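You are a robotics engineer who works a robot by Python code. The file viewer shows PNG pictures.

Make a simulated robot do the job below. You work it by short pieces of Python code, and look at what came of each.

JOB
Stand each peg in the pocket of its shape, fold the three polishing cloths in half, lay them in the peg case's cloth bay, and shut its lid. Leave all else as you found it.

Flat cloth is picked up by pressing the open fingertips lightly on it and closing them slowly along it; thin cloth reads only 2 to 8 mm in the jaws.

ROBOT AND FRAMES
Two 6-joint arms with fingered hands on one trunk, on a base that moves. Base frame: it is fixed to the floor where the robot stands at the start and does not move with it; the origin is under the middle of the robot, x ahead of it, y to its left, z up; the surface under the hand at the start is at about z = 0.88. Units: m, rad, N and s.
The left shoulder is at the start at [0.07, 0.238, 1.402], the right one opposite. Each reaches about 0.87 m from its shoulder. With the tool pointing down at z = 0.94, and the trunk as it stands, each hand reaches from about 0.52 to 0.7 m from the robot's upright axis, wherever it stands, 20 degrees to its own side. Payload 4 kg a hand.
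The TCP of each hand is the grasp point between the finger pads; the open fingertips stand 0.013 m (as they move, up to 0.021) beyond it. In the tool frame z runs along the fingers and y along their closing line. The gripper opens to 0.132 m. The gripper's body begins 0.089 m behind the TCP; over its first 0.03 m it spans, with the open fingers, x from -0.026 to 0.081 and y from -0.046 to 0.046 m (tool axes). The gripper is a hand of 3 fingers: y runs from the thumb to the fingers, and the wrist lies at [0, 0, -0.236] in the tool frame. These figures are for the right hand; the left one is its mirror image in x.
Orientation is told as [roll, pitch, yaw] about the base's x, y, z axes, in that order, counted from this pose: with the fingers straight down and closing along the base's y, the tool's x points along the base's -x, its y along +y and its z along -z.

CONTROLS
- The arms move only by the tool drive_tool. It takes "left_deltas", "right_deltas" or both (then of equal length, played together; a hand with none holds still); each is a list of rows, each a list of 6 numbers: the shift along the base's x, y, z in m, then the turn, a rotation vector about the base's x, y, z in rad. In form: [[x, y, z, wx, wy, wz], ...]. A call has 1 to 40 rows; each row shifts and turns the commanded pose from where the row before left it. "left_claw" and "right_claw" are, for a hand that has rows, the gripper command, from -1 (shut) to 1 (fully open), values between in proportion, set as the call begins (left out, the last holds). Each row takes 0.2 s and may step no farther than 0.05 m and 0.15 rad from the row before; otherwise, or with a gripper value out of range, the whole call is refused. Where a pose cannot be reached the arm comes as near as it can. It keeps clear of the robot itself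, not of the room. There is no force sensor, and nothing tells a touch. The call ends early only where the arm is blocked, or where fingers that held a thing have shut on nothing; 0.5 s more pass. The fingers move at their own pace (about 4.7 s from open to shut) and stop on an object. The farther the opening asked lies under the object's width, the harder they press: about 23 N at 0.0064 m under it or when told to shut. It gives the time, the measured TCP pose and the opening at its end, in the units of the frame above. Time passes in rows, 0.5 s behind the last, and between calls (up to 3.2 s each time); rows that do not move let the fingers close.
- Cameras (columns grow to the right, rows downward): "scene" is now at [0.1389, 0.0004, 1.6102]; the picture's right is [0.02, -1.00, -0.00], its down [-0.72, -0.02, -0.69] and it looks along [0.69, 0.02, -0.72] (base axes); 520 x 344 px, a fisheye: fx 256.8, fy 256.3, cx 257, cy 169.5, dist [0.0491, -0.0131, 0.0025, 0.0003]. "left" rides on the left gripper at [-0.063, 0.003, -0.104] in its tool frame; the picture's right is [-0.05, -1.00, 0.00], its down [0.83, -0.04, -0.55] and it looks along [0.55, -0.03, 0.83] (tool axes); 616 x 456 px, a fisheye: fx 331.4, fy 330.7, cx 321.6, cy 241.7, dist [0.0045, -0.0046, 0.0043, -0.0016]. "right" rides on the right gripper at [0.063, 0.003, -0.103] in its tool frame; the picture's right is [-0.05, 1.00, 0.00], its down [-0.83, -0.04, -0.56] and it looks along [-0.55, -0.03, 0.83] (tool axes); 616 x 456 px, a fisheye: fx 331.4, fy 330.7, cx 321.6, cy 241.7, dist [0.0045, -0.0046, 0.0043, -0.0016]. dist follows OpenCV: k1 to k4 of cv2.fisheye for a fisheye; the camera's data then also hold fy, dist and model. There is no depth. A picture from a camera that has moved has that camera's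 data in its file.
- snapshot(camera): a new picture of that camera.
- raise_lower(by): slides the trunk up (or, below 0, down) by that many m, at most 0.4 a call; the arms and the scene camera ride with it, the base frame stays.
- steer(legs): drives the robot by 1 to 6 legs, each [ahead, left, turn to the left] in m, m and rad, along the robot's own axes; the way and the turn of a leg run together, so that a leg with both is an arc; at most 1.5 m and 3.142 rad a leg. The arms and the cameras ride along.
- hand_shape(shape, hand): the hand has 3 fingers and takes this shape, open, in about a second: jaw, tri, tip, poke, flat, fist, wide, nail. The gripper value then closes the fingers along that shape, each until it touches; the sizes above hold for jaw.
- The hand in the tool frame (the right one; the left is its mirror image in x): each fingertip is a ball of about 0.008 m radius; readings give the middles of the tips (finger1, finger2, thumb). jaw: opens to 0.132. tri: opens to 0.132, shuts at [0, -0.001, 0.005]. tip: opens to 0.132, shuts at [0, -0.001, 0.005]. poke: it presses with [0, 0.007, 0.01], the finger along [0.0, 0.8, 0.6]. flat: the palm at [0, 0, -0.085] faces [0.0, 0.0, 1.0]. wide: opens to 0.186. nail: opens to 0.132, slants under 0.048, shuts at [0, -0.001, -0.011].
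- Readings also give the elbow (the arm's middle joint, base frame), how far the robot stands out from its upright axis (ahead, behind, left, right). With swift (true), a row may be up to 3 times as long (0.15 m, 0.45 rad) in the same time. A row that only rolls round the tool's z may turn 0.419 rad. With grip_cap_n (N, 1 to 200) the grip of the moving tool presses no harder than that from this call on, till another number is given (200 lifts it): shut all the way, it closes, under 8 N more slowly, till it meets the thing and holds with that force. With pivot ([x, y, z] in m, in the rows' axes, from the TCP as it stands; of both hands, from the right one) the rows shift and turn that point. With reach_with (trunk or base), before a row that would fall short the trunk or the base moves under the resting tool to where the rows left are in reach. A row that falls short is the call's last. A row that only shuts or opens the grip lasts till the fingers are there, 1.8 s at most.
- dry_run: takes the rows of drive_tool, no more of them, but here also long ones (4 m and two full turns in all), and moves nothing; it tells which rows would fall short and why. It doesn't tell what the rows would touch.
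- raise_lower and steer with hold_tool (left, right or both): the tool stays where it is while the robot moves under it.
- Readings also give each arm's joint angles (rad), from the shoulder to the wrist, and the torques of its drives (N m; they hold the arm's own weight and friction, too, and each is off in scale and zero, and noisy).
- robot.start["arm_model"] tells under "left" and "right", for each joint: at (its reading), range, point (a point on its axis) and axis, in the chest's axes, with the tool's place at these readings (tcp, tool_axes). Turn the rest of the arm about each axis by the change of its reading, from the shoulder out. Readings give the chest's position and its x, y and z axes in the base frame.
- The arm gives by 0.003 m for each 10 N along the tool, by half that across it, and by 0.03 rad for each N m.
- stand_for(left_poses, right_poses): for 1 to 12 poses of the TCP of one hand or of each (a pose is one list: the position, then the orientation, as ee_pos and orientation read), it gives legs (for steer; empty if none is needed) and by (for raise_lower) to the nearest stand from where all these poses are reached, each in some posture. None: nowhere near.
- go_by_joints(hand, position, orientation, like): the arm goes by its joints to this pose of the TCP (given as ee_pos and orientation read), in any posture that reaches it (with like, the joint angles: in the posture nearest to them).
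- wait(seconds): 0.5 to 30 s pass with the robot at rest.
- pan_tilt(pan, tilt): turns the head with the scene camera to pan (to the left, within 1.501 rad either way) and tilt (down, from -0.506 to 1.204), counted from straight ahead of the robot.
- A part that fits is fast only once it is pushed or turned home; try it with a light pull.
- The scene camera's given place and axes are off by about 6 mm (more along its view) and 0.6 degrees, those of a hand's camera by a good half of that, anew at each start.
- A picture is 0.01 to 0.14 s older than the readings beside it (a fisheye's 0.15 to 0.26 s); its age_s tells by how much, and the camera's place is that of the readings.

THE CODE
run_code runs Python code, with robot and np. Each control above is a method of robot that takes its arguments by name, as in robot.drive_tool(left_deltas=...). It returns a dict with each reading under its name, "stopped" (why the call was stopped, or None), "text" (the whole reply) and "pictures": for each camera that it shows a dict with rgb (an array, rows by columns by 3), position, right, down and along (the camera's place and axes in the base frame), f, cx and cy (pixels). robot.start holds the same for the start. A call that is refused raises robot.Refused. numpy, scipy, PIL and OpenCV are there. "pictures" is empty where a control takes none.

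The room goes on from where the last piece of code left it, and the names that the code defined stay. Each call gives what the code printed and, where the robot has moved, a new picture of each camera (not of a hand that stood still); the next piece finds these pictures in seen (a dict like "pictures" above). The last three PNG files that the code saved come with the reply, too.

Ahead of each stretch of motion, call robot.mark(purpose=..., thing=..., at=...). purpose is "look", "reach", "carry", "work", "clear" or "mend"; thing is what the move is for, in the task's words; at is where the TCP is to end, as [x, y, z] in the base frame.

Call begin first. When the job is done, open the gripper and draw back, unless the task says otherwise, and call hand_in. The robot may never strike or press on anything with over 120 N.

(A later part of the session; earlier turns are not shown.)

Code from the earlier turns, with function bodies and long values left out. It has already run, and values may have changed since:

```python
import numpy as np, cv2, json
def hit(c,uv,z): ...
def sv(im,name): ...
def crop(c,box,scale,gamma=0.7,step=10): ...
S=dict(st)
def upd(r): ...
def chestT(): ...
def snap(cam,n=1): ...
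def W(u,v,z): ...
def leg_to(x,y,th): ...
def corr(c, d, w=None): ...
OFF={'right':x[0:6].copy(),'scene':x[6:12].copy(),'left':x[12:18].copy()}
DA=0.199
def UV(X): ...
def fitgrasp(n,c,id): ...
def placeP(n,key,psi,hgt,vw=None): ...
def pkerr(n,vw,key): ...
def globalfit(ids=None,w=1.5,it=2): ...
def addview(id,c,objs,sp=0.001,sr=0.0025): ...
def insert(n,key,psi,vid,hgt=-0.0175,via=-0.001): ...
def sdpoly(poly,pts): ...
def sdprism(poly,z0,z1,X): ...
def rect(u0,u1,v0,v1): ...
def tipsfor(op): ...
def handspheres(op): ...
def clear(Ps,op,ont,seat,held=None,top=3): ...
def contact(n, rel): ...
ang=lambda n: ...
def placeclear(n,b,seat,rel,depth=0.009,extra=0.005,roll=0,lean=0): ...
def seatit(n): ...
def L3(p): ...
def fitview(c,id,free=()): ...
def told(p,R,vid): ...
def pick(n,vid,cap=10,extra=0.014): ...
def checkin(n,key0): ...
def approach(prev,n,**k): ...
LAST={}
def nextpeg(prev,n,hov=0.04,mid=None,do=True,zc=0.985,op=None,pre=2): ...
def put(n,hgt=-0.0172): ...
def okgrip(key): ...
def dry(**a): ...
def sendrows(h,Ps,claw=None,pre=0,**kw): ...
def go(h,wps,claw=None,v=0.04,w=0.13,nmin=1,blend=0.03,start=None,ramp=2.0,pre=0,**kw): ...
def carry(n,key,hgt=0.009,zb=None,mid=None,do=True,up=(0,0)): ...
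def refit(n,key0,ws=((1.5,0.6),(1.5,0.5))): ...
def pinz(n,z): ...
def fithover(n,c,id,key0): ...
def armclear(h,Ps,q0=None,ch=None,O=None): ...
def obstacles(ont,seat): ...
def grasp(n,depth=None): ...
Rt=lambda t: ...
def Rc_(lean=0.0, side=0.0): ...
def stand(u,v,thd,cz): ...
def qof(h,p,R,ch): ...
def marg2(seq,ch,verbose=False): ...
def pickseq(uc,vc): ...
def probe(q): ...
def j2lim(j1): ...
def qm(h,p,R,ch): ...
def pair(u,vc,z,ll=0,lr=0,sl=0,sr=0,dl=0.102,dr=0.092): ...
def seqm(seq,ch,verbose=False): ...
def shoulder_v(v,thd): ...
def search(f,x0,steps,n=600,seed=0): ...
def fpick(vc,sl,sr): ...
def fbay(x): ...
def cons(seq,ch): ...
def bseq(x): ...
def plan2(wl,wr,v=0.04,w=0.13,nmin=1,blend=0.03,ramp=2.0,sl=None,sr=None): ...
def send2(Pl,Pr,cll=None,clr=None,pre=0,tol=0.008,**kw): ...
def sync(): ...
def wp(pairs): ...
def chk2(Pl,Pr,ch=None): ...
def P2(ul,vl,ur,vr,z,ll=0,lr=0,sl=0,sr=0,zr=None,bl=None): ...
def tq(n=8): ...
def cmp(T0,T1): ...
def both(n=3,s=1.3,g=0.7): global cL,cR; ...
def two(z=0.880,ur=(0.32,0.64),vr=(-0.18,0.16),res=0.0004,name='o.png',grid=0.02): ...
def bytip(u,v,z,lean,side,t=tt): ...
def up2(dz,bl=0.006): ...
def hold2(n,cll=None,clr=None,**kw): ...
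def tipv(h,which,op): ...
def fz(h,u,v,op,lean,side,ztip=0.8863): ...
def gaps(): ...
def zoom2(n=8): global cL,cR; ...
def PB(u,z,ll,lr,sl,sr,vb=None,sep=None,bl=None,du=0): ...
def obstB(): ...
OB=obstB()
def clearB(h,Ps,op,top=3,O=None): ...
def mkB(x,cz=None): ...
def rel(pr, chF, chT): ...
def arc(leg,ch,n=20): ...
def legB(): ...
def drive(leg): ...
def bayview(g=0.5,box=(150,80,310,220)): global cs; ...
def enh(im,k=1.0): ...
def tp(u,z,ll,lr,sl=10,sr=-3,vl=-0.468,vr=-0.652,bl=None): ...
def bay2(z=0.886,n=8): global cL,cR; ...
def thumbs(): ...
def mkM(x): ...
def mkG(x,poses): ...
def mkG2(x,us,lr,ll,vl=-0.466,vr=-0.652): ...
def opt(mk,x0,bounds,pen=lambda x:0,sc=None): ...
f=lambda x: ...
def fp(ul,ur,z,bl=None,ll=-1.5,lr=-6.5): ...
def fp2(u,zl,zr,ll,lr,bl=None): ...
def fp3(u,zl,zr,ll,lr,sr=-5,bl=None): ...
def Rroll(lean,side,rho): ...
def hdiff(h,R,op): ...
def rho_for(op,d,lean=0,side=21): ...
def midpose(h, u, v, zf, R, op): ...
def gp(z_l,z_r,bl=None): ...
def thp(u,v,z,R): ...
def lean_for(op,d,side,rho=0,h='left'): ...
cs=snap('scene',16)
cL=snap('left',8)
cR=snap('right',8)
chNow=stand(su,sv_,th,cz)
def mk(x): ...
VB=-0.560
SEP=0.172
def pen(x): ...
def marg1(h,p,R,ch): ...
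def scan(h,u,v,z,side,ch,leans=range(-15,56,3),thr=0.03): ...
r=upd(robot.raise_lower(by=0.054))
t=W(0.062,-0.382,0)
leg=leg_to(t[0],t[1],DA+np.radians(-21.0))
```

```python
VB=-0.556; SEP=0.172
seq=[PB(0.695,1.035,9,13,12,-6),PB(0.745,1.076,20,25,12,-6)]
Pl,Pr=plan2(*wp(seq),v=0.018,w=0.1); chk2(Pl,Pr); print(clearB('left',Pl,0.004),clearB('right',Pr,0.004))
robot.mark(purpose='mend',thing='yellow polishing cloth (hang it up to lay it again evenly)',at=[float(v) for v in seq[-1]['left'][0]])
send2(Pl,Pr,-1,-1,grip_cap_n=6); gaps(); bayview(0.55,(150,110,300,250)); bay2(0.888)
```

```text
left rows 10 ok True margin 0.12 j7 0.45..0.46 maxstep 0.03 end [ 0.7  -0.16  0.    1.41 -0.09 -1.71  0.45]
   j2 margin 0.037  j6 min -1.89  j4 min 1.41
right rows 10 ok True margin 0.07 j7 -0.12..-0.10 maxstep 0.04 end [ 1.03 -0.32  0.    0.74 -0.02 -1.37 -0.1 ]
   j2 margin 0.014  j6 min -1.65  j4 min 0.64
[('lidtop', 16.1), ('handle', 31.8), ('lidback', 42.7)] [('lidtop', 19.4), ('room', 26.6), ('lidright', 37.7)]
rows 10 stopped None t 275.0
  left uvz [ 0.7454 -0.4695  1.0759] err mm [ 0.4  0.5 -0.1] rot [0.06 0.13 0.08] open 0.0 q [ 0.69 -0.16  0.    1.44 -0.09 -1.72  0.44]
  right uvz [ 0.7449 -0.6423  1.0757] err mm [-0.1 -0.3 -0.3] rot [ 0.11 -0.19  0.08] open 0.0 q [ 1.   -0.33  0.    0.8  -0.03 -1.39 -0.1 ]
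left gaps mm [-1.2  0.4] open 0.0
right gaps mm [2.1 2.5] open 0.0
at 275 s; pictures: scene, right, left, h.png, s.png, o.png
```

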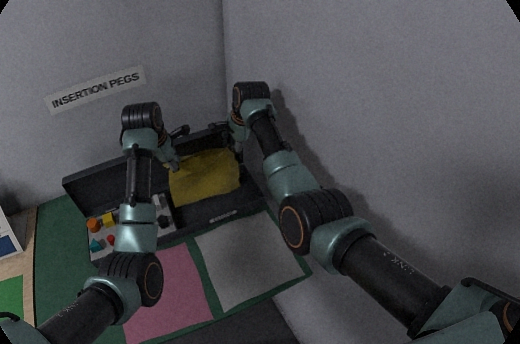

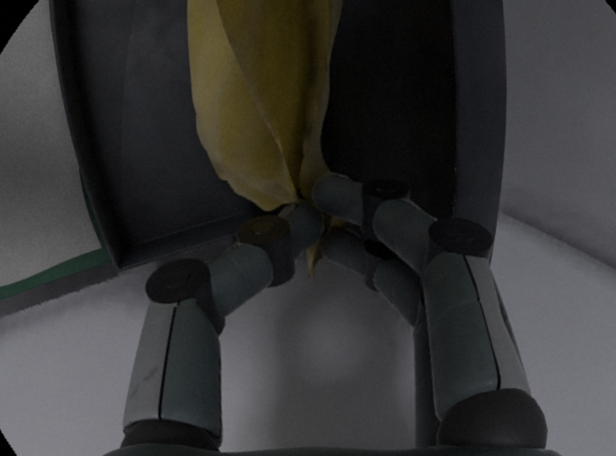

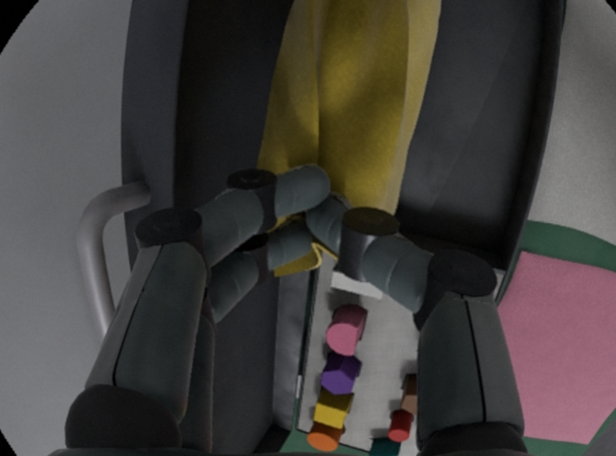

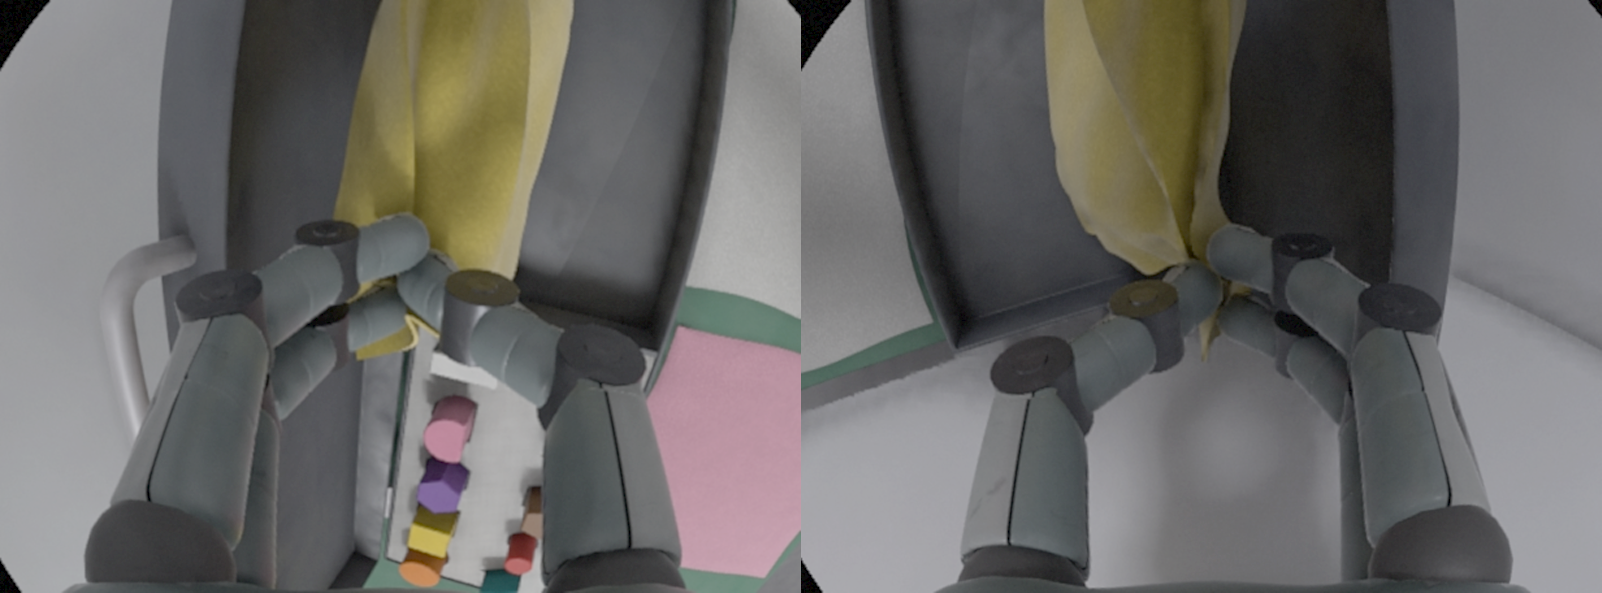

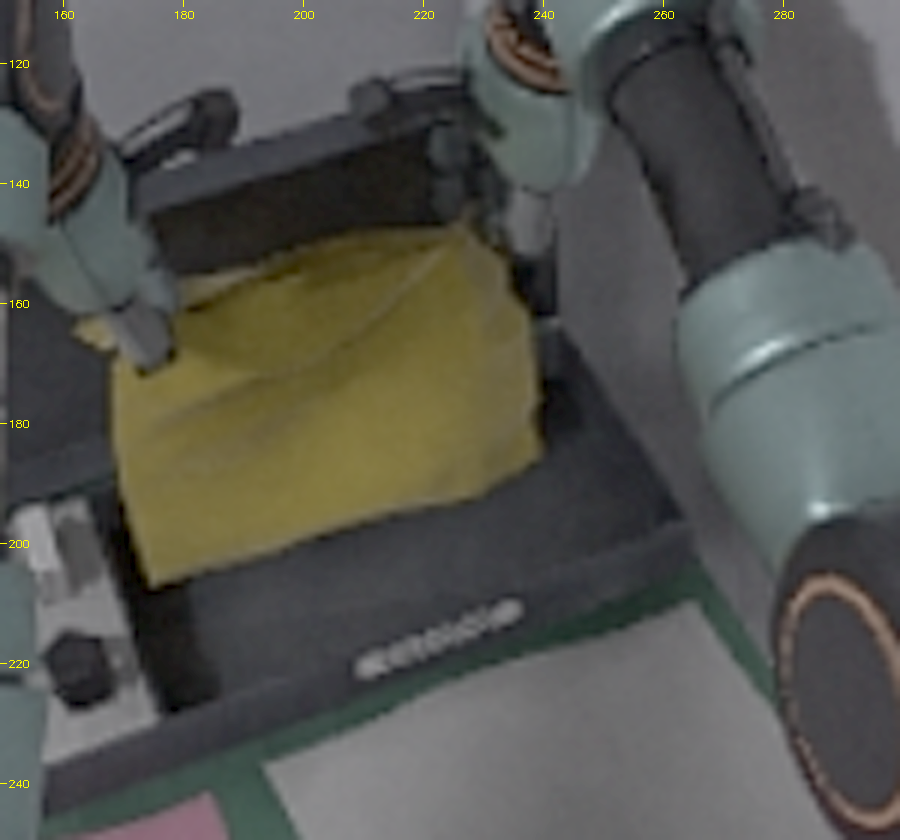

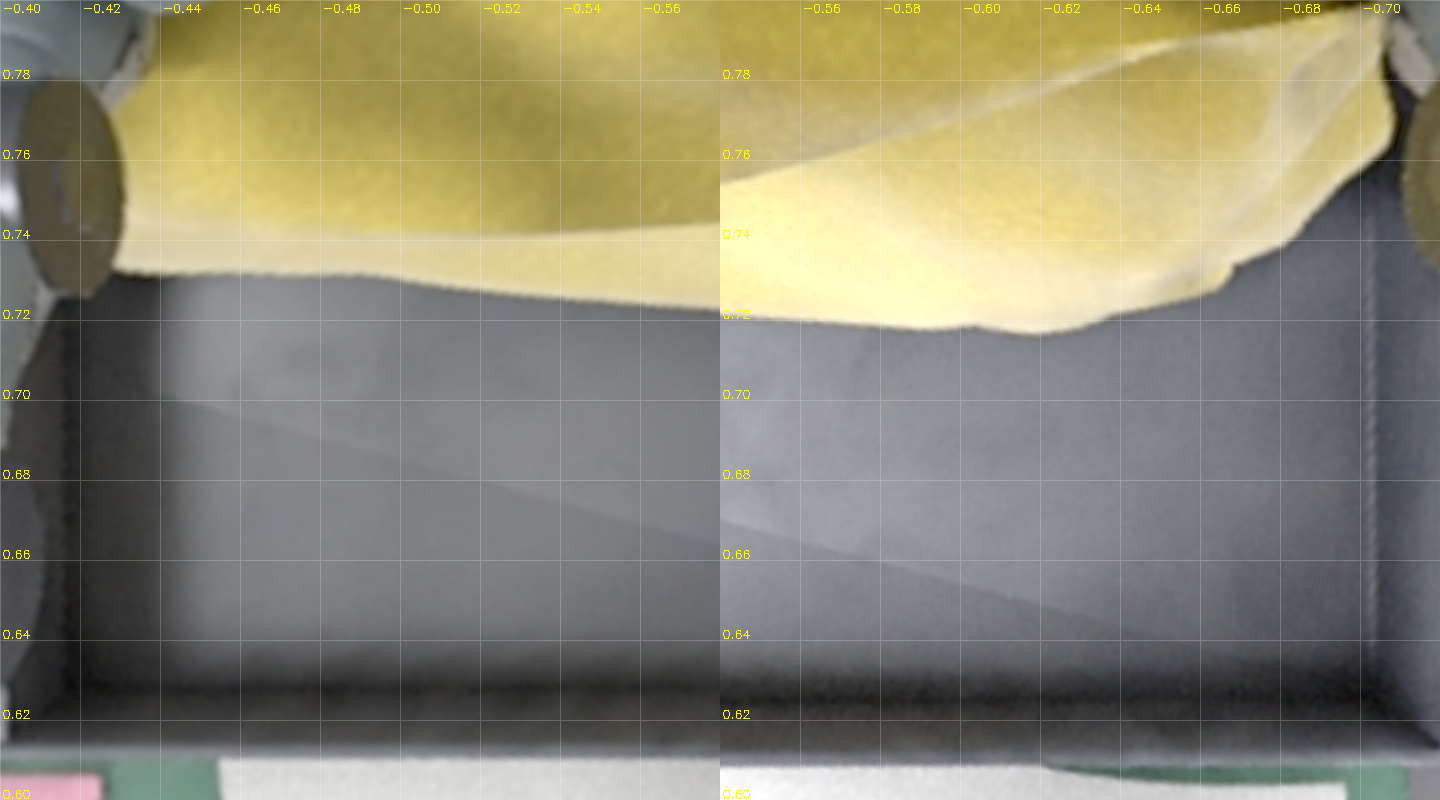

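```python
ch=chestT()
for u,z in((0.757,1.082),(0.762,1.06),(0.76,1.05),(0.70,1.02),(0.655,0.975),(0.722,0.915)):
    print('  ',u,z,'L',scan('left',u,VB+SEP/2,z,12,ch,range(-6,45,2),thr=0.015),'R',scan('right',u,VB-SEP/2,z,-6,ch,range(-6,45,1),thr=0.015))
for it in(PB(0.757,1.082,27,28,12,-6),PB(0.762,1.06,27,29,12,-6),PB(0.762,1.045,27,29,12,-6)):
    print([clearB(h,[it[h]],0.004,2) for h in('left','right')])
print({k:(np.round(v[0],3).tolist(),v[1],v[2]) for k,v in OB.items() if 'lid' in k or 'handle' in k})
```

```text
0.757 1.082 L (20, 0.149, (-6, 32)) R (25, 0.041, (24, 30))
   0.762 1.06 L (18, 0.172, (-4, 34)) R (28, 0.038, (26, 31))
   0.76 1.05 L (16, 0.174, (-6, 32)) R (28, 0.036, (26, 31))
   0.7 1.02 L (8, 0.109, (-6, 18)) R (13, 0.039, (11, 16))
   0.655 0.975 L (0, 0.091, (-6, 6)) R (4, 0.037, (3, 7))
   0.722 0.915 L (6, 0.171, (-4, 24)) R (28, 0.026, (27, 30))
[[('lidtop', 10.2), ('handle', 23.7)], [('lidtop', 10.8), ('room', 28.2)]]
[[('lidtop', 1.7), ('handle', 18.7)], [('lidtop', 2.7), ('room', 28.4)]]
[[('lidtop', 3.0), ('handle', 20.1)], [('lidtop', 4.5), ('room', 28.4)]]
{'lidtop': ([[0.791, -0.713], [0.828, -0.713], [0.828, -0.119], [0.791, -0.119]], 1.087, 1.093), 'lidside': ([[0.786, -0.124], [0.826, -0.124], [0.826, -0.119], [0.786, -0.119]], 0.92, 1.093), 'lidback': ([[0.818, -0.713], [0.828, -0.713], [0.828, -0.119], [0.818, -0.119]], 0.92, 1.093), 'handle': ([[0.808, -0.485], [0.821, -0.485], [0.821, -0.348], [0.808, -0.348]], 1.09, 1.124), 'lidright': ([[0.786, -0.703], [0.826, -0.703], [0.826, -0.698], [0.786, -0.698]], 0.92, 1.093)}
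at 275 s; pictures: none, as the robot has not moved
```

```python
seq=[PB(0.758,1.083,27,28,12,-6,bl=0.003),PB(0.755,1.060,26,27.5,12,-6,bl=0.01),PB(0.705,1.012,10,14.5,12,-6),PB(0.658,0.974,0,5,12,-6)]
Pl,Pr=plan2(*wp(seq),v=0.013,w=0.1); chk2(Pl,Pr); print(clearB('left',Pl,0.004),clearB('right',Pr,0.004))
robot.mark(purpose='mend',thing='yellow polishing cloth (lay its lower half in the cloth bay)',at=[float(v) for v in seq[-1]['left'][0]])
send2(Pl,Pr,-1,-1,grip_cap_n=5); gaps(); bayview(0.55,(150,130,300,250)); bay2(0.888)
```

```text
left rows 15 ok True margin 0.19 j7 0.44..0.46 maxstep 0.07 end [ 0.57 -0.15  0.    1.33  0.07 -1.82  0.46]
   j2 margin 0.082  j6 min -1.82  j4 min 1.33
right rows 15 ok True margin 0.08 j7 -0.12..-0.10 maxstep 0.04 end [ 0.95 -0.3   0.    0.64 -0.06 -1.53 -0.12]
   j2 margin 0.027  j6 min -1.53  j4 min 0.64
[('lidtop', 7.3), ('handle', 23.7), ('lidback', 34.2)] [('lidtop', 8.4), ('room', 25.4), ('lidright', 32.9)]
rows 15 stopped None t 278.7
  left uvz [ 0.6582 -0.4702  0.9739] err mm [ 0.2 -0.2 -0.1] rot [-0.09 -0.02 -0.13] open 0.0 q [ 0.56 -0.15  0.    1.35  0.07 -1.83  0.46]
  right uvz [ 0.6587 -0.6422  0.9736] err mm [ 0.7 -0.2 -0.4] rot [-0.02  0.19 -0.28] open 0.0 q [ 0.94 -0.31  0.    0.66 -0.07 -1.54 -0.11]
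left gaps mm [-0.8  1.4] open 0.0
right gaps mm [2.1 2.5] open 0.0
at 279 s; pictures: scene, right, left, h.png, s.png, o.png
```

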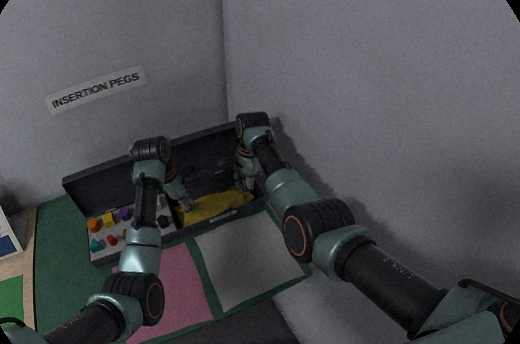

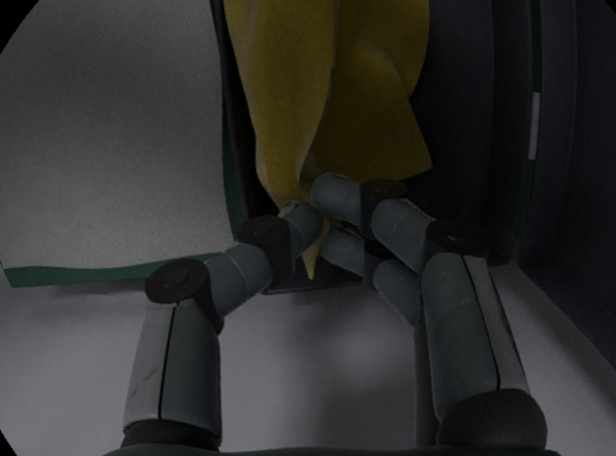

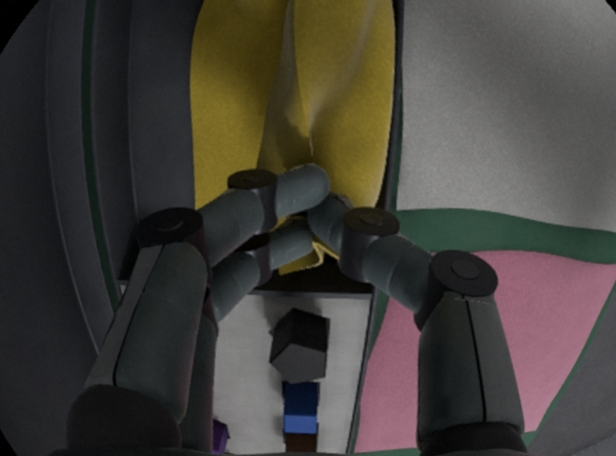

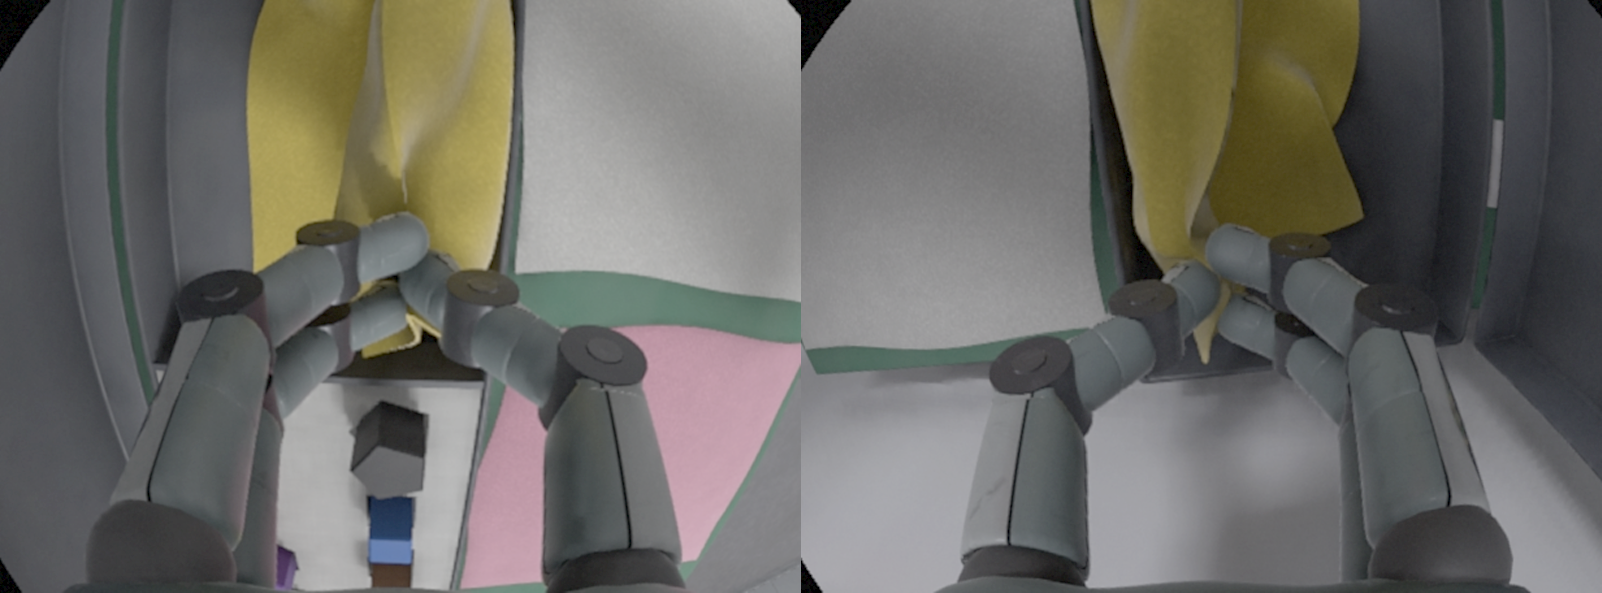

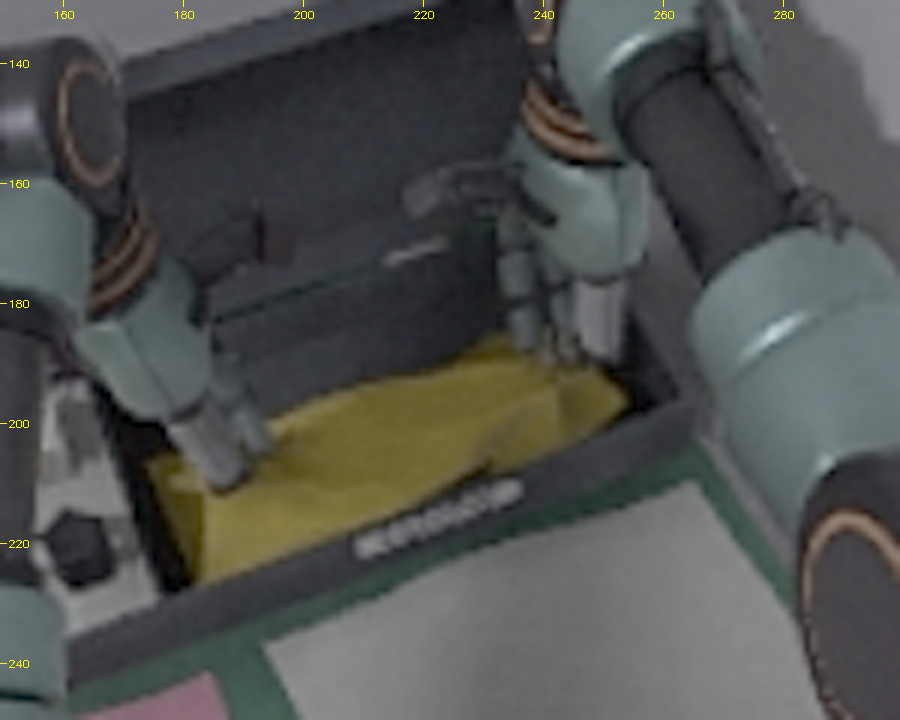

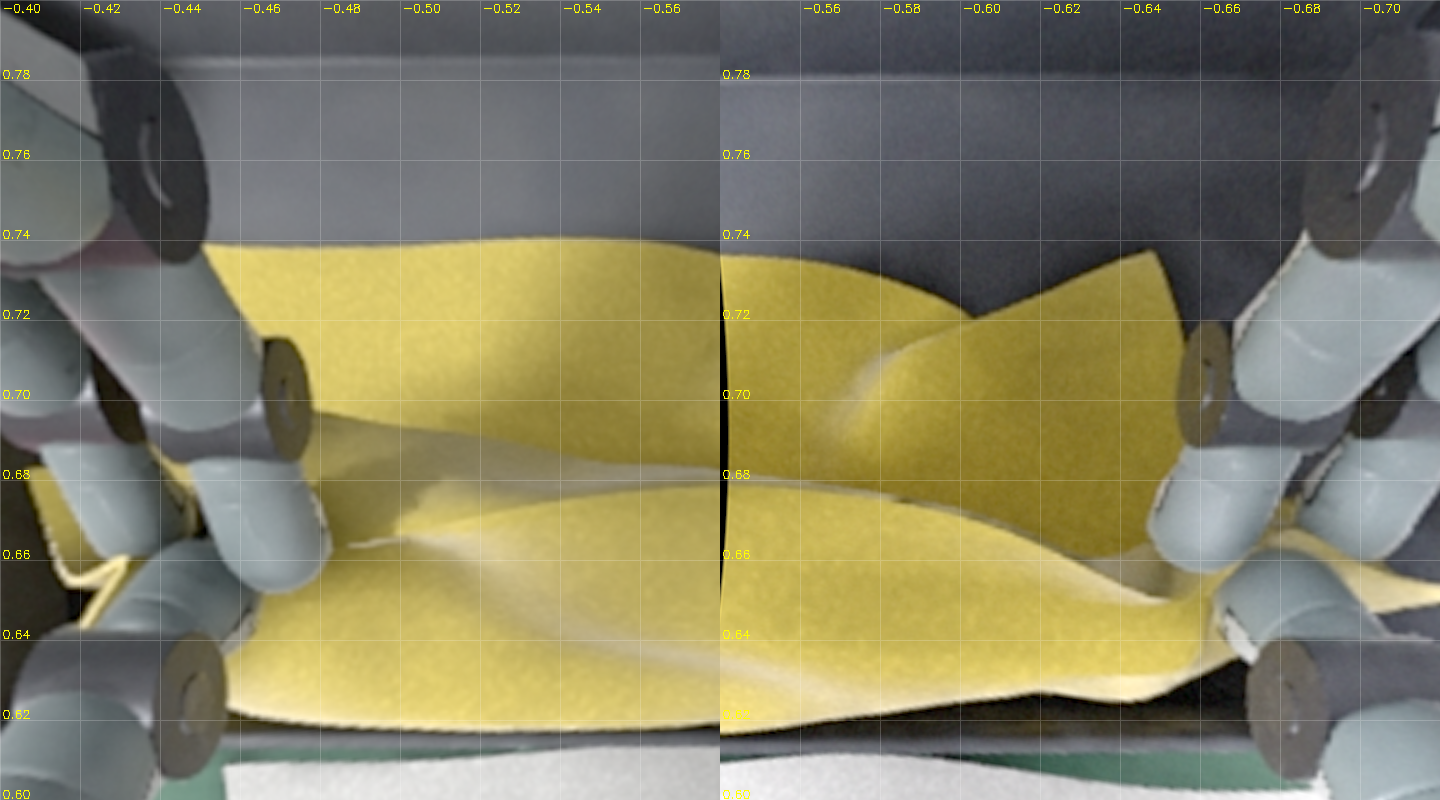

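```python
c=corr(cs,OFF['scene']) if 'scene' in OFF else cs
for uv in((174,206),(234,185.5),(182,226),(254,196)): print(uv,np.round(UV(hit(c,np.array(uv,float),0.888)),4))
for u,z in((0.685,0.952),(0.706,0.930),(0.70,0.913)):
    print('  ',u,z,'L',scan('left',u,-0.545+SEP/2,z,12,ch,range(-6,45,2),thr=0.015),'R',scan('right',u,-0.545-SEP/2,z,-8,ch,range(-6,45,1),thr=0.012))
sv(np.hstack([crop(cL,(150,60,420,330),3,0.5,20),crop(cR,(220,0,490,270),3,0.45,20)]),'z.png')
```

```text
(174, 206) [ 0.7428 -0.4239  0.888 ]
(234, 185.5) [ 0.738  -0.6452  0.888 ]
(182, 226) [ 0.6546 -0.4267  0.888 ]
(254, 196) [ 0.6645 -0.6877  0.888 ]
   0.685 0.952 L (2, 0.152, (-6, 16)) R (13, 0.032, (12, 15))
   0.706 0.93 L (2, 0.198, (-6, 22)) R (21, 0.029, (20, 23))
   0.7 0.913 L (2, 0.188, (-6, 20)) R (21, 0.025, (20, 23))
at 279 s; pictures: z.png
```

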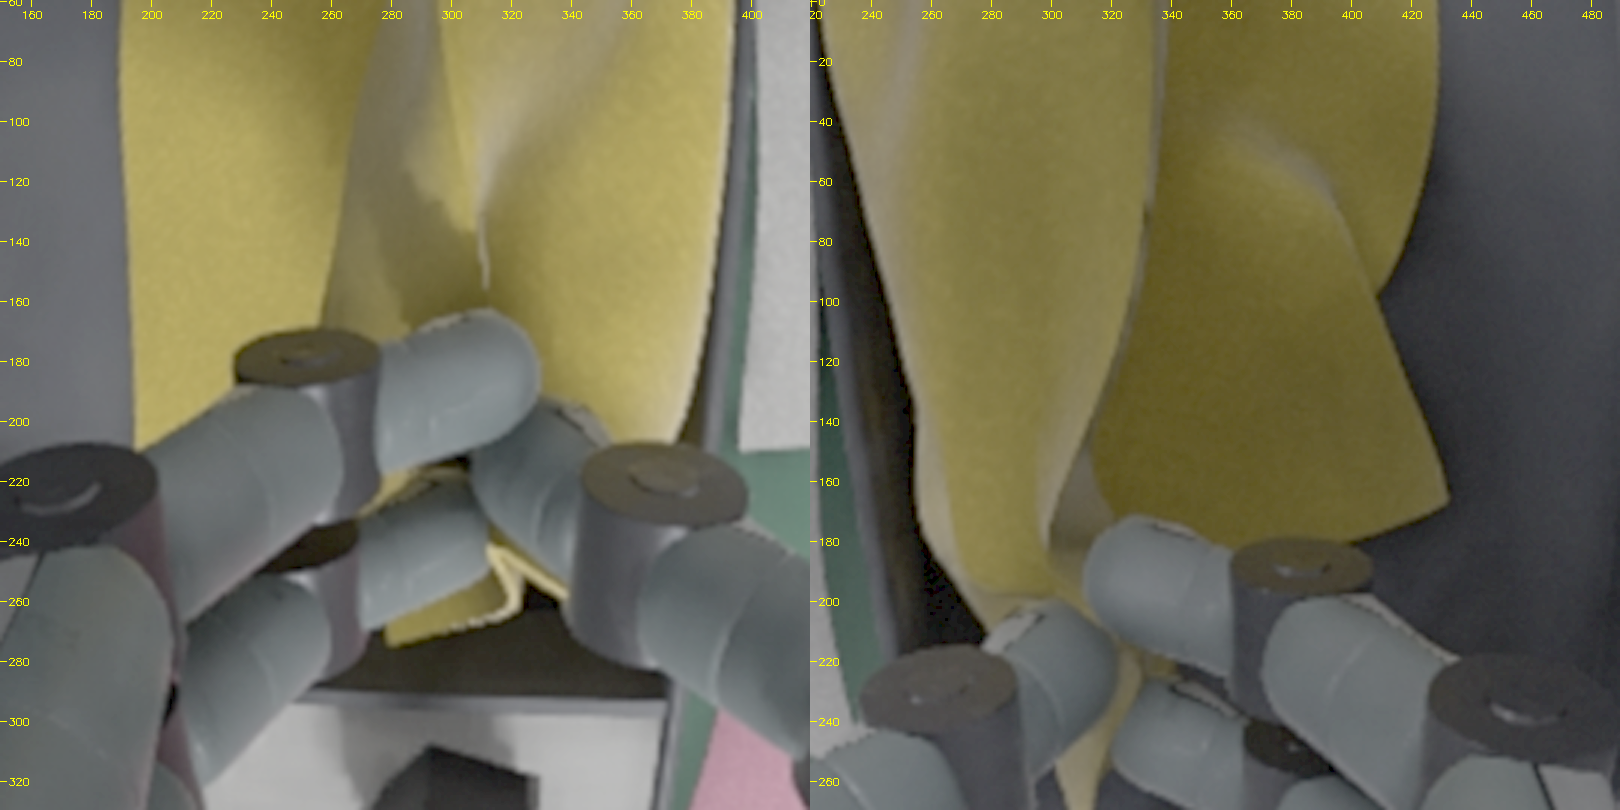

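```python
VB=-0.544
seq=[P2(0.682,-0.550+SEP/2,0.687,-0.550-SEP/2,0.953,8,13.5,12,-7,bl=0.01),P2(0.700,VB+SEP/2,0.706,VB-SEP/2,0.930,15,21,12,-7,bl=0.006),P2(0.696,VB+SEP/2,0.702,VB-SEP/2,0.915,15,21.5,12,-7)]
Pl,Pr=plan2(*wp(seq),v=0.010,w=0.1); chk2(Pl,Pr); print(clearB('left',Pl,0.004),clearB('right',Pr,0.004))
robot.mark(purpose='mend',thing='yellow polishing cloth (fold its upper half over the lower)',at=[float(v) for v in seq[-1]['left'][0]])
send2(Pl,Pr,-1,-1,grip_cap_n=5); gaps(); bayview(0.55,(150,130,300,250)); bay2(0.890)
```

```text
left rows 10 ok True margin 0.19 j7 0.43..0.46 maxstep 0.06 end [ 0.44 -0.14  0.    1.32 -0.05 -1.44  0.43]
   j2 margin 0.066  j6 min -1.82  j4 min 1.32
right rows 10 ok True margin 0.10 j7 -0.14..-0.12 maxstep 0.06 end [ 0.85 -0.3   0.    0.57 -0.02 -1.09 -0.14]
   j2 margin 0.020  j6 min -1.53  j4 min 0.57
[('floor', 19.2), ('front', 20.7), ('board', 22.2)] [('front', 17.7), ('floor', 18.1), ('room', 25.4)]
rows 10 stopped None t 281.3
  left uvz [ 0.6967 -0.4581  0.9151] err mm [ 0.7 -0.1  0.1] rot [ 0.04 -0.06 -0.11] open 0.0 q [ 0.44 -0.14  0.    1.34 -0.05 -1.45  0.43]
  right uvz [ 0.7024 -0.6302  0.9146] err mm [ 0.4 -0.2 -0.4] rot [ 0.16 -0.24 -0.05] open 0.0 q [ 0.82 -0.3   0.    0.62 -0.03 -1.11 -0.14]
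left gaps mm [-0.8  1.4] open 0.0
right gaps mm [2.1 2.5] open 0.0
at 281 s; pictures: scene, right, left, h.png, s.png, o.png
```

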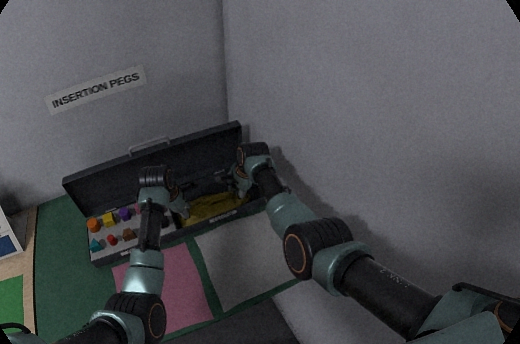

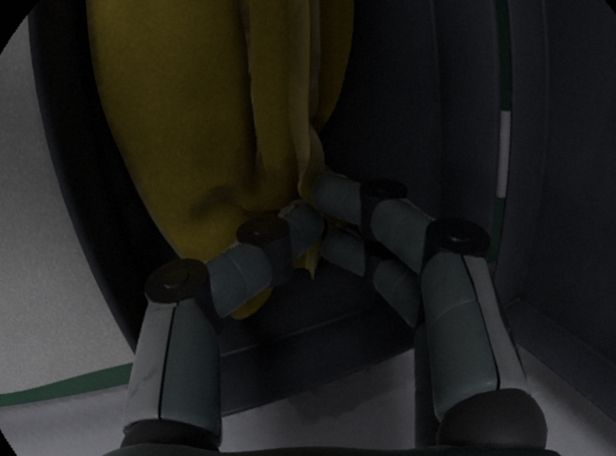

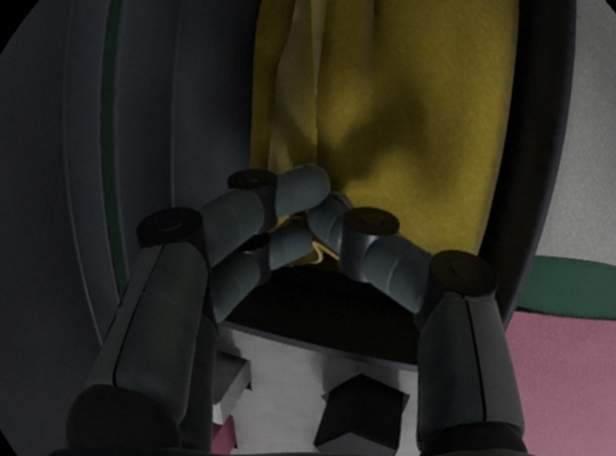

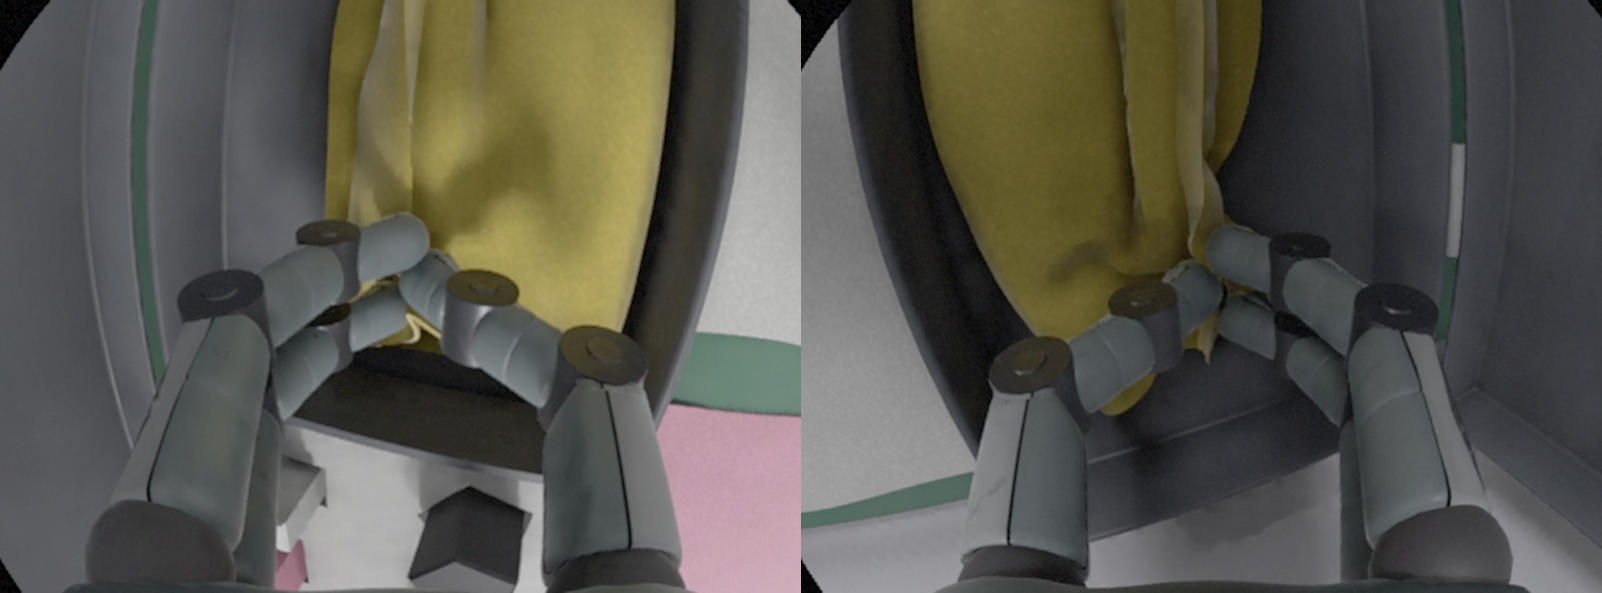

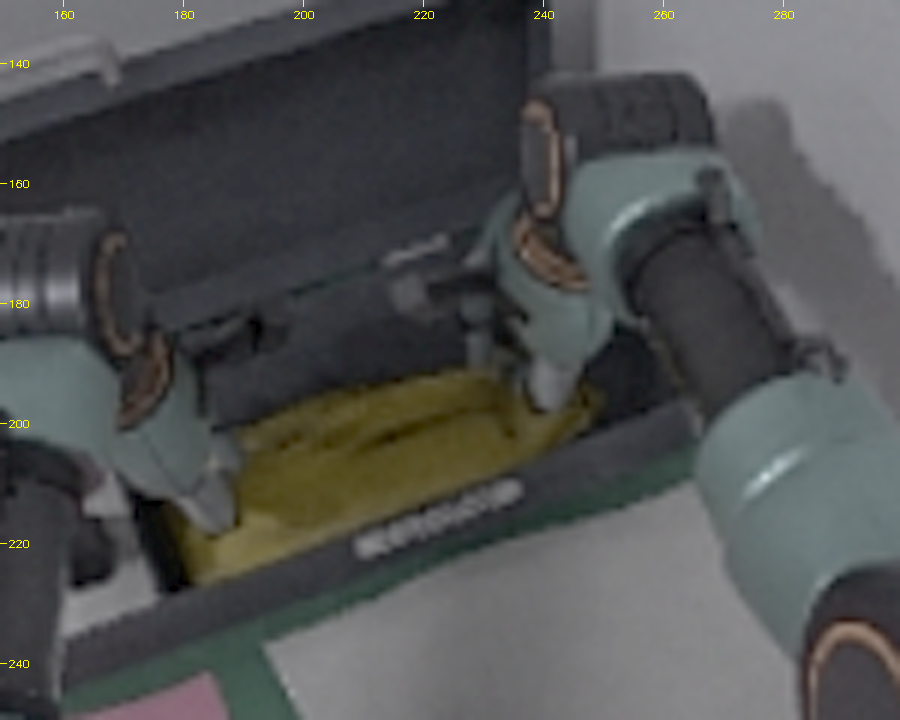

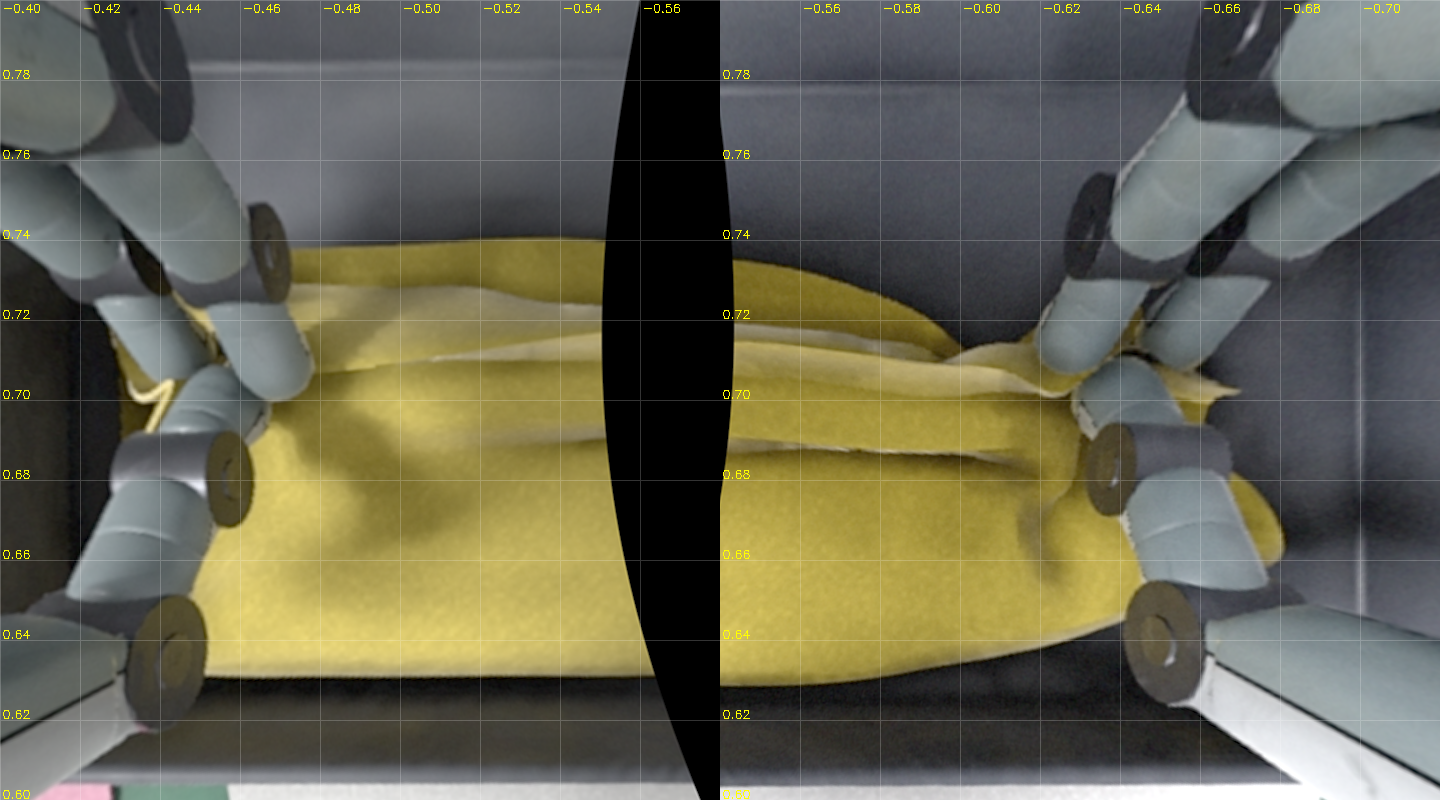

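```python
cL=snap('left',12); cR=snap('right',16)
def enh(c,box,s,gain,g=0.6):
    c2=dict(c); c2['rgb']=np.clip(c['rgbf']*gain,0,255).astype(np.uint8); return crop(c2,box,s,g,20)
sv(np.hstack([enh(cL,(220,0,420,330),3.5,1.3),enh(cR,(180,0,400,330),3.5,2.5)]),'z.png')
cs=snap('scene',30); sv(enh(cs,(165,170,265,235),12,1.8),'s.png')
```

```text
at 281 s; pictures: z.png, s.png
```

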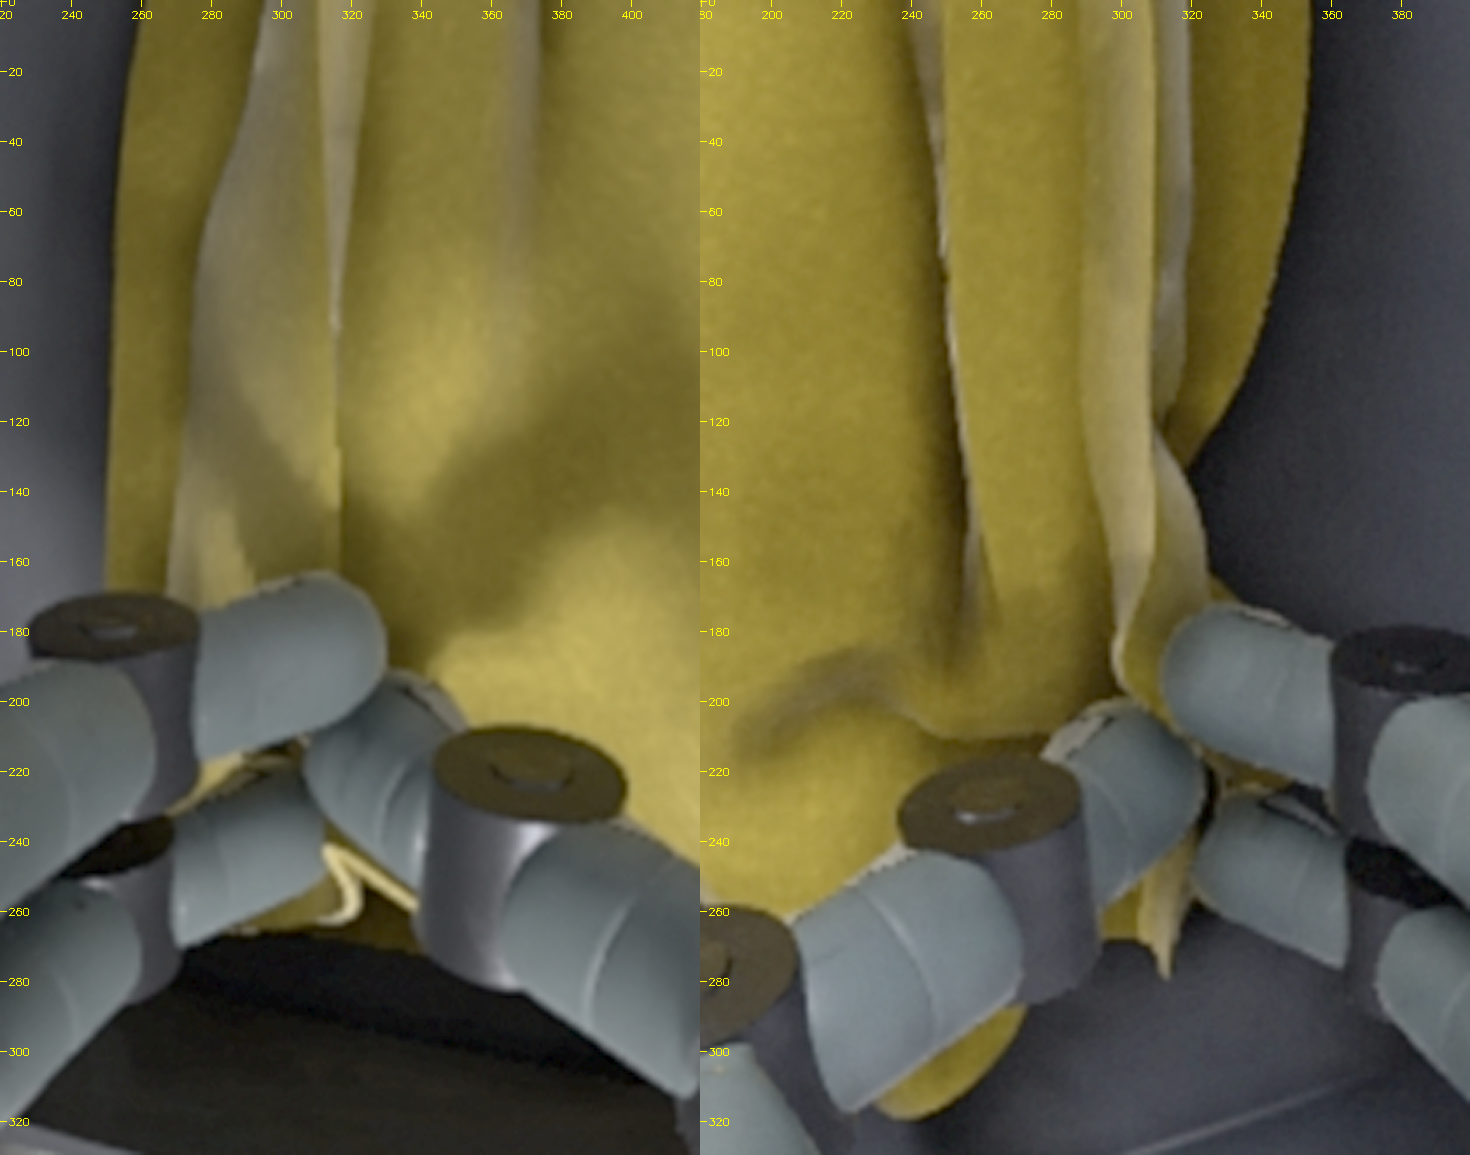

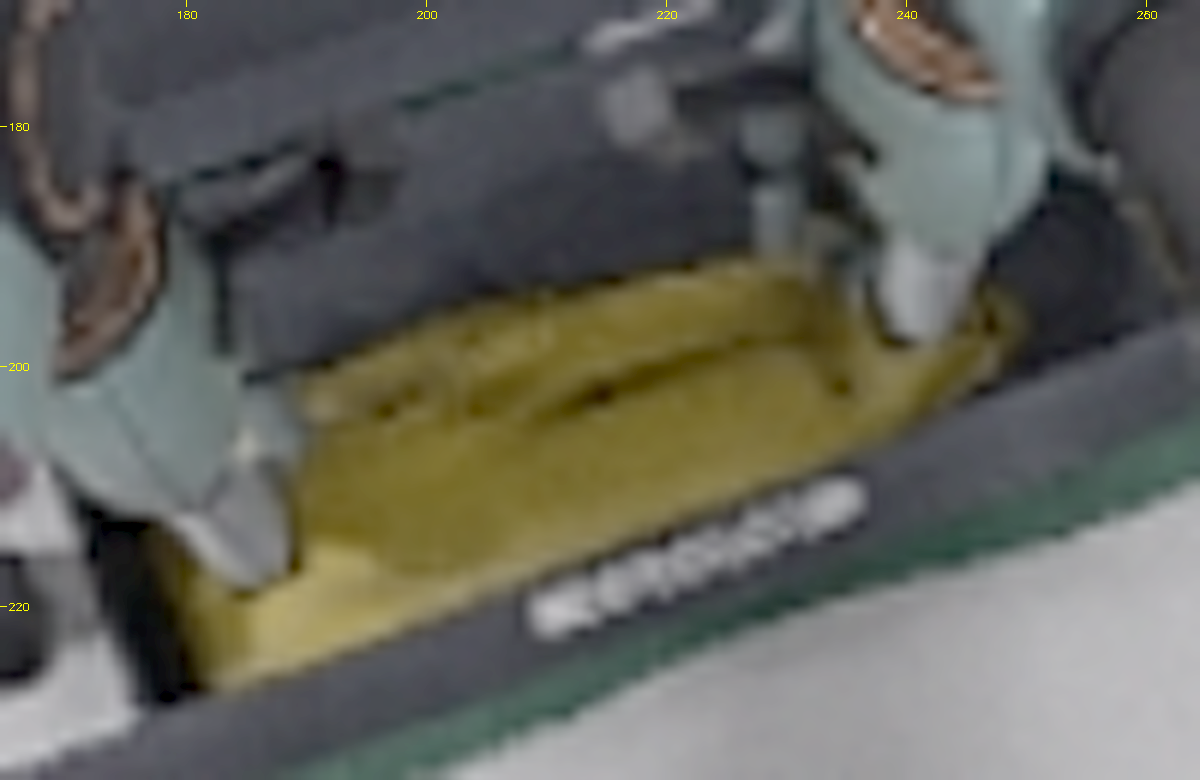

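```python
VB=-0.554
for u,z in((0.70,0.97),(0.74,1.06),(0.765,1.10),(0.78,1.12),(0.765,1.09),(0.757,1.066)):
    print('  ',u,z,'L',scan('left',u,VB+SEP/2,z,12,ch,range(-6,45,2),thr=0.015),'R',scan('right',u,VB-SEP/2,z,-7,ch,range(-6,45,1),thr=0.012))
for it in(PB(0.78,1.12,33,33,12,-7),PB(0.772,1.105,33,33,12,-7),PB(0.765,1.09,33,32,12,-7),PB(0.76,1.078,32,31,12,-7),PB(0.757,1.066,31,31,12,-7),PB(0.75,1.055,29,29,12,-7)):
    print([clearB(h,[it[h]],0.002,2) for h in('left','right')])
```

```text
0.7 0.97 L (4, 0.156, (-6, 18)) R (16, 0.038, (15, 19))
   0.74 1.06 L (16, 0.139, (-6, 28)) R (22, 0.042, (20, 26))
   0.765 1.1 L (22, 0.152, (-6, 36)) R (27, 0.045, (25, 33))
   0.78 1.12 L (26, 0.159, (-2, 40)) R (31, 0.047, (29, 37))
   0.765 1.09 L (22, 0.154, (-6, 36)) R (28, 0.042, (25, 33))
   0.757 1.066 L (18, 0.16, (-6, 32)) R (26, 0.044, (24, 31))
[[('handle', 8.3), ('lidtop', 16.4)], [('lidtop', 16.9), ('room', 27.9)]]
[[('lidtop', 4.8), ('handle', 13.4)], [('lidtop', 5.6), ('room', 27.9)]]
[[('lidtop', 6.5), ('handle', 19.3)], [('lidtop', 6.4), ('room', 27.6)]]
[[('lidtop', 8.8), ('handle', 23.8)], [('lidtop', 8.8), ('room', 27.3)]]
[[('lidtop', 9.3), ('handle', 26.3)], [('lidtop', 9.3), ('room', 27.3)]]
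[[('lidtop', 15.3), ('handle', 32.4)], [('lidtop', 15.3), ('room', 26.8)]]
at 281 s; pictures: none, as the robot has not moved
```

```python
seq=[PB(0.70,0.975,12,17,12,-7,vb=-0.549),PB(0.742,1.075,22,24,12,-7,bl=0.02),PB(0.760,1.112,28,29,12,-7,bl=0.01),PB(0.776,1.122,33,33,12,-7)]
Pl,Pr=plan2(*wp(seq),v=0.022,w=0.1); chk2(Pl,Pr); print(clearB('left',Pl,0.002),clearB('right',Pr,0.002))
robot.mark(purpose='mend',thing='yellow polishing cloth (hang it free to drop a ruck out)',at=[float(v) for v in seq[-1]['left'][0]])
send2(Pl,Pr,-1,-1,grip_cap_n=5); gaps(); bayview(0.55,(140,90,290,240)); bay2(0.888)
```

```text
left rows 12 ok True margin 0.21 j7 0.43..0.44 maxstep 0.07 end [ 0.69 -0.19  0.    1.5  -0.23 -1.58  0.43]
   j2 margin 0.067  j6 min -1.69  j4 min 1.32
right rows 12 ok True margin 0.07 j7 -0.14..-0.09 maxstep 0.08 end [ 1.06 -0.33  0.    0.77  0.01 -1.29 -0.09]
   j2 margin 0.018  j6 min -1.39  j4 min 0.57
[('handle', 12.5), ('lidtop', 16.7), ('floor', 19.5)] [('lidtop', 17.7), ('front', 18.0), ('floor', 18.5)]
rows 12 stopped None t 284.1
  left uvz [ 0.7771 -0.4676  1.1221] err mm [1.1 0.4 0.1] rot [-0.11  0.09 -0.15] open 0.0 q [ 0.68 -0.19  0.    1.52 -0.22 -1.6   0.42]
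  right uvz [ 0.7765 -0.6402  1.1217] err mm [ 0.5 -0.2 -0.3] rot [ 0.17  0.26 -0.27] open 0.0 q [ 1.05 -0.33  0.    0.81  0.   -1.31 -0.08]
left gaps mm [-0.8  1.4] open 0.0
right gaps mm [2.1 2.5] open 0.0
at 285 s; pictures: scene, right, left, h.png, s.png, o.png
```

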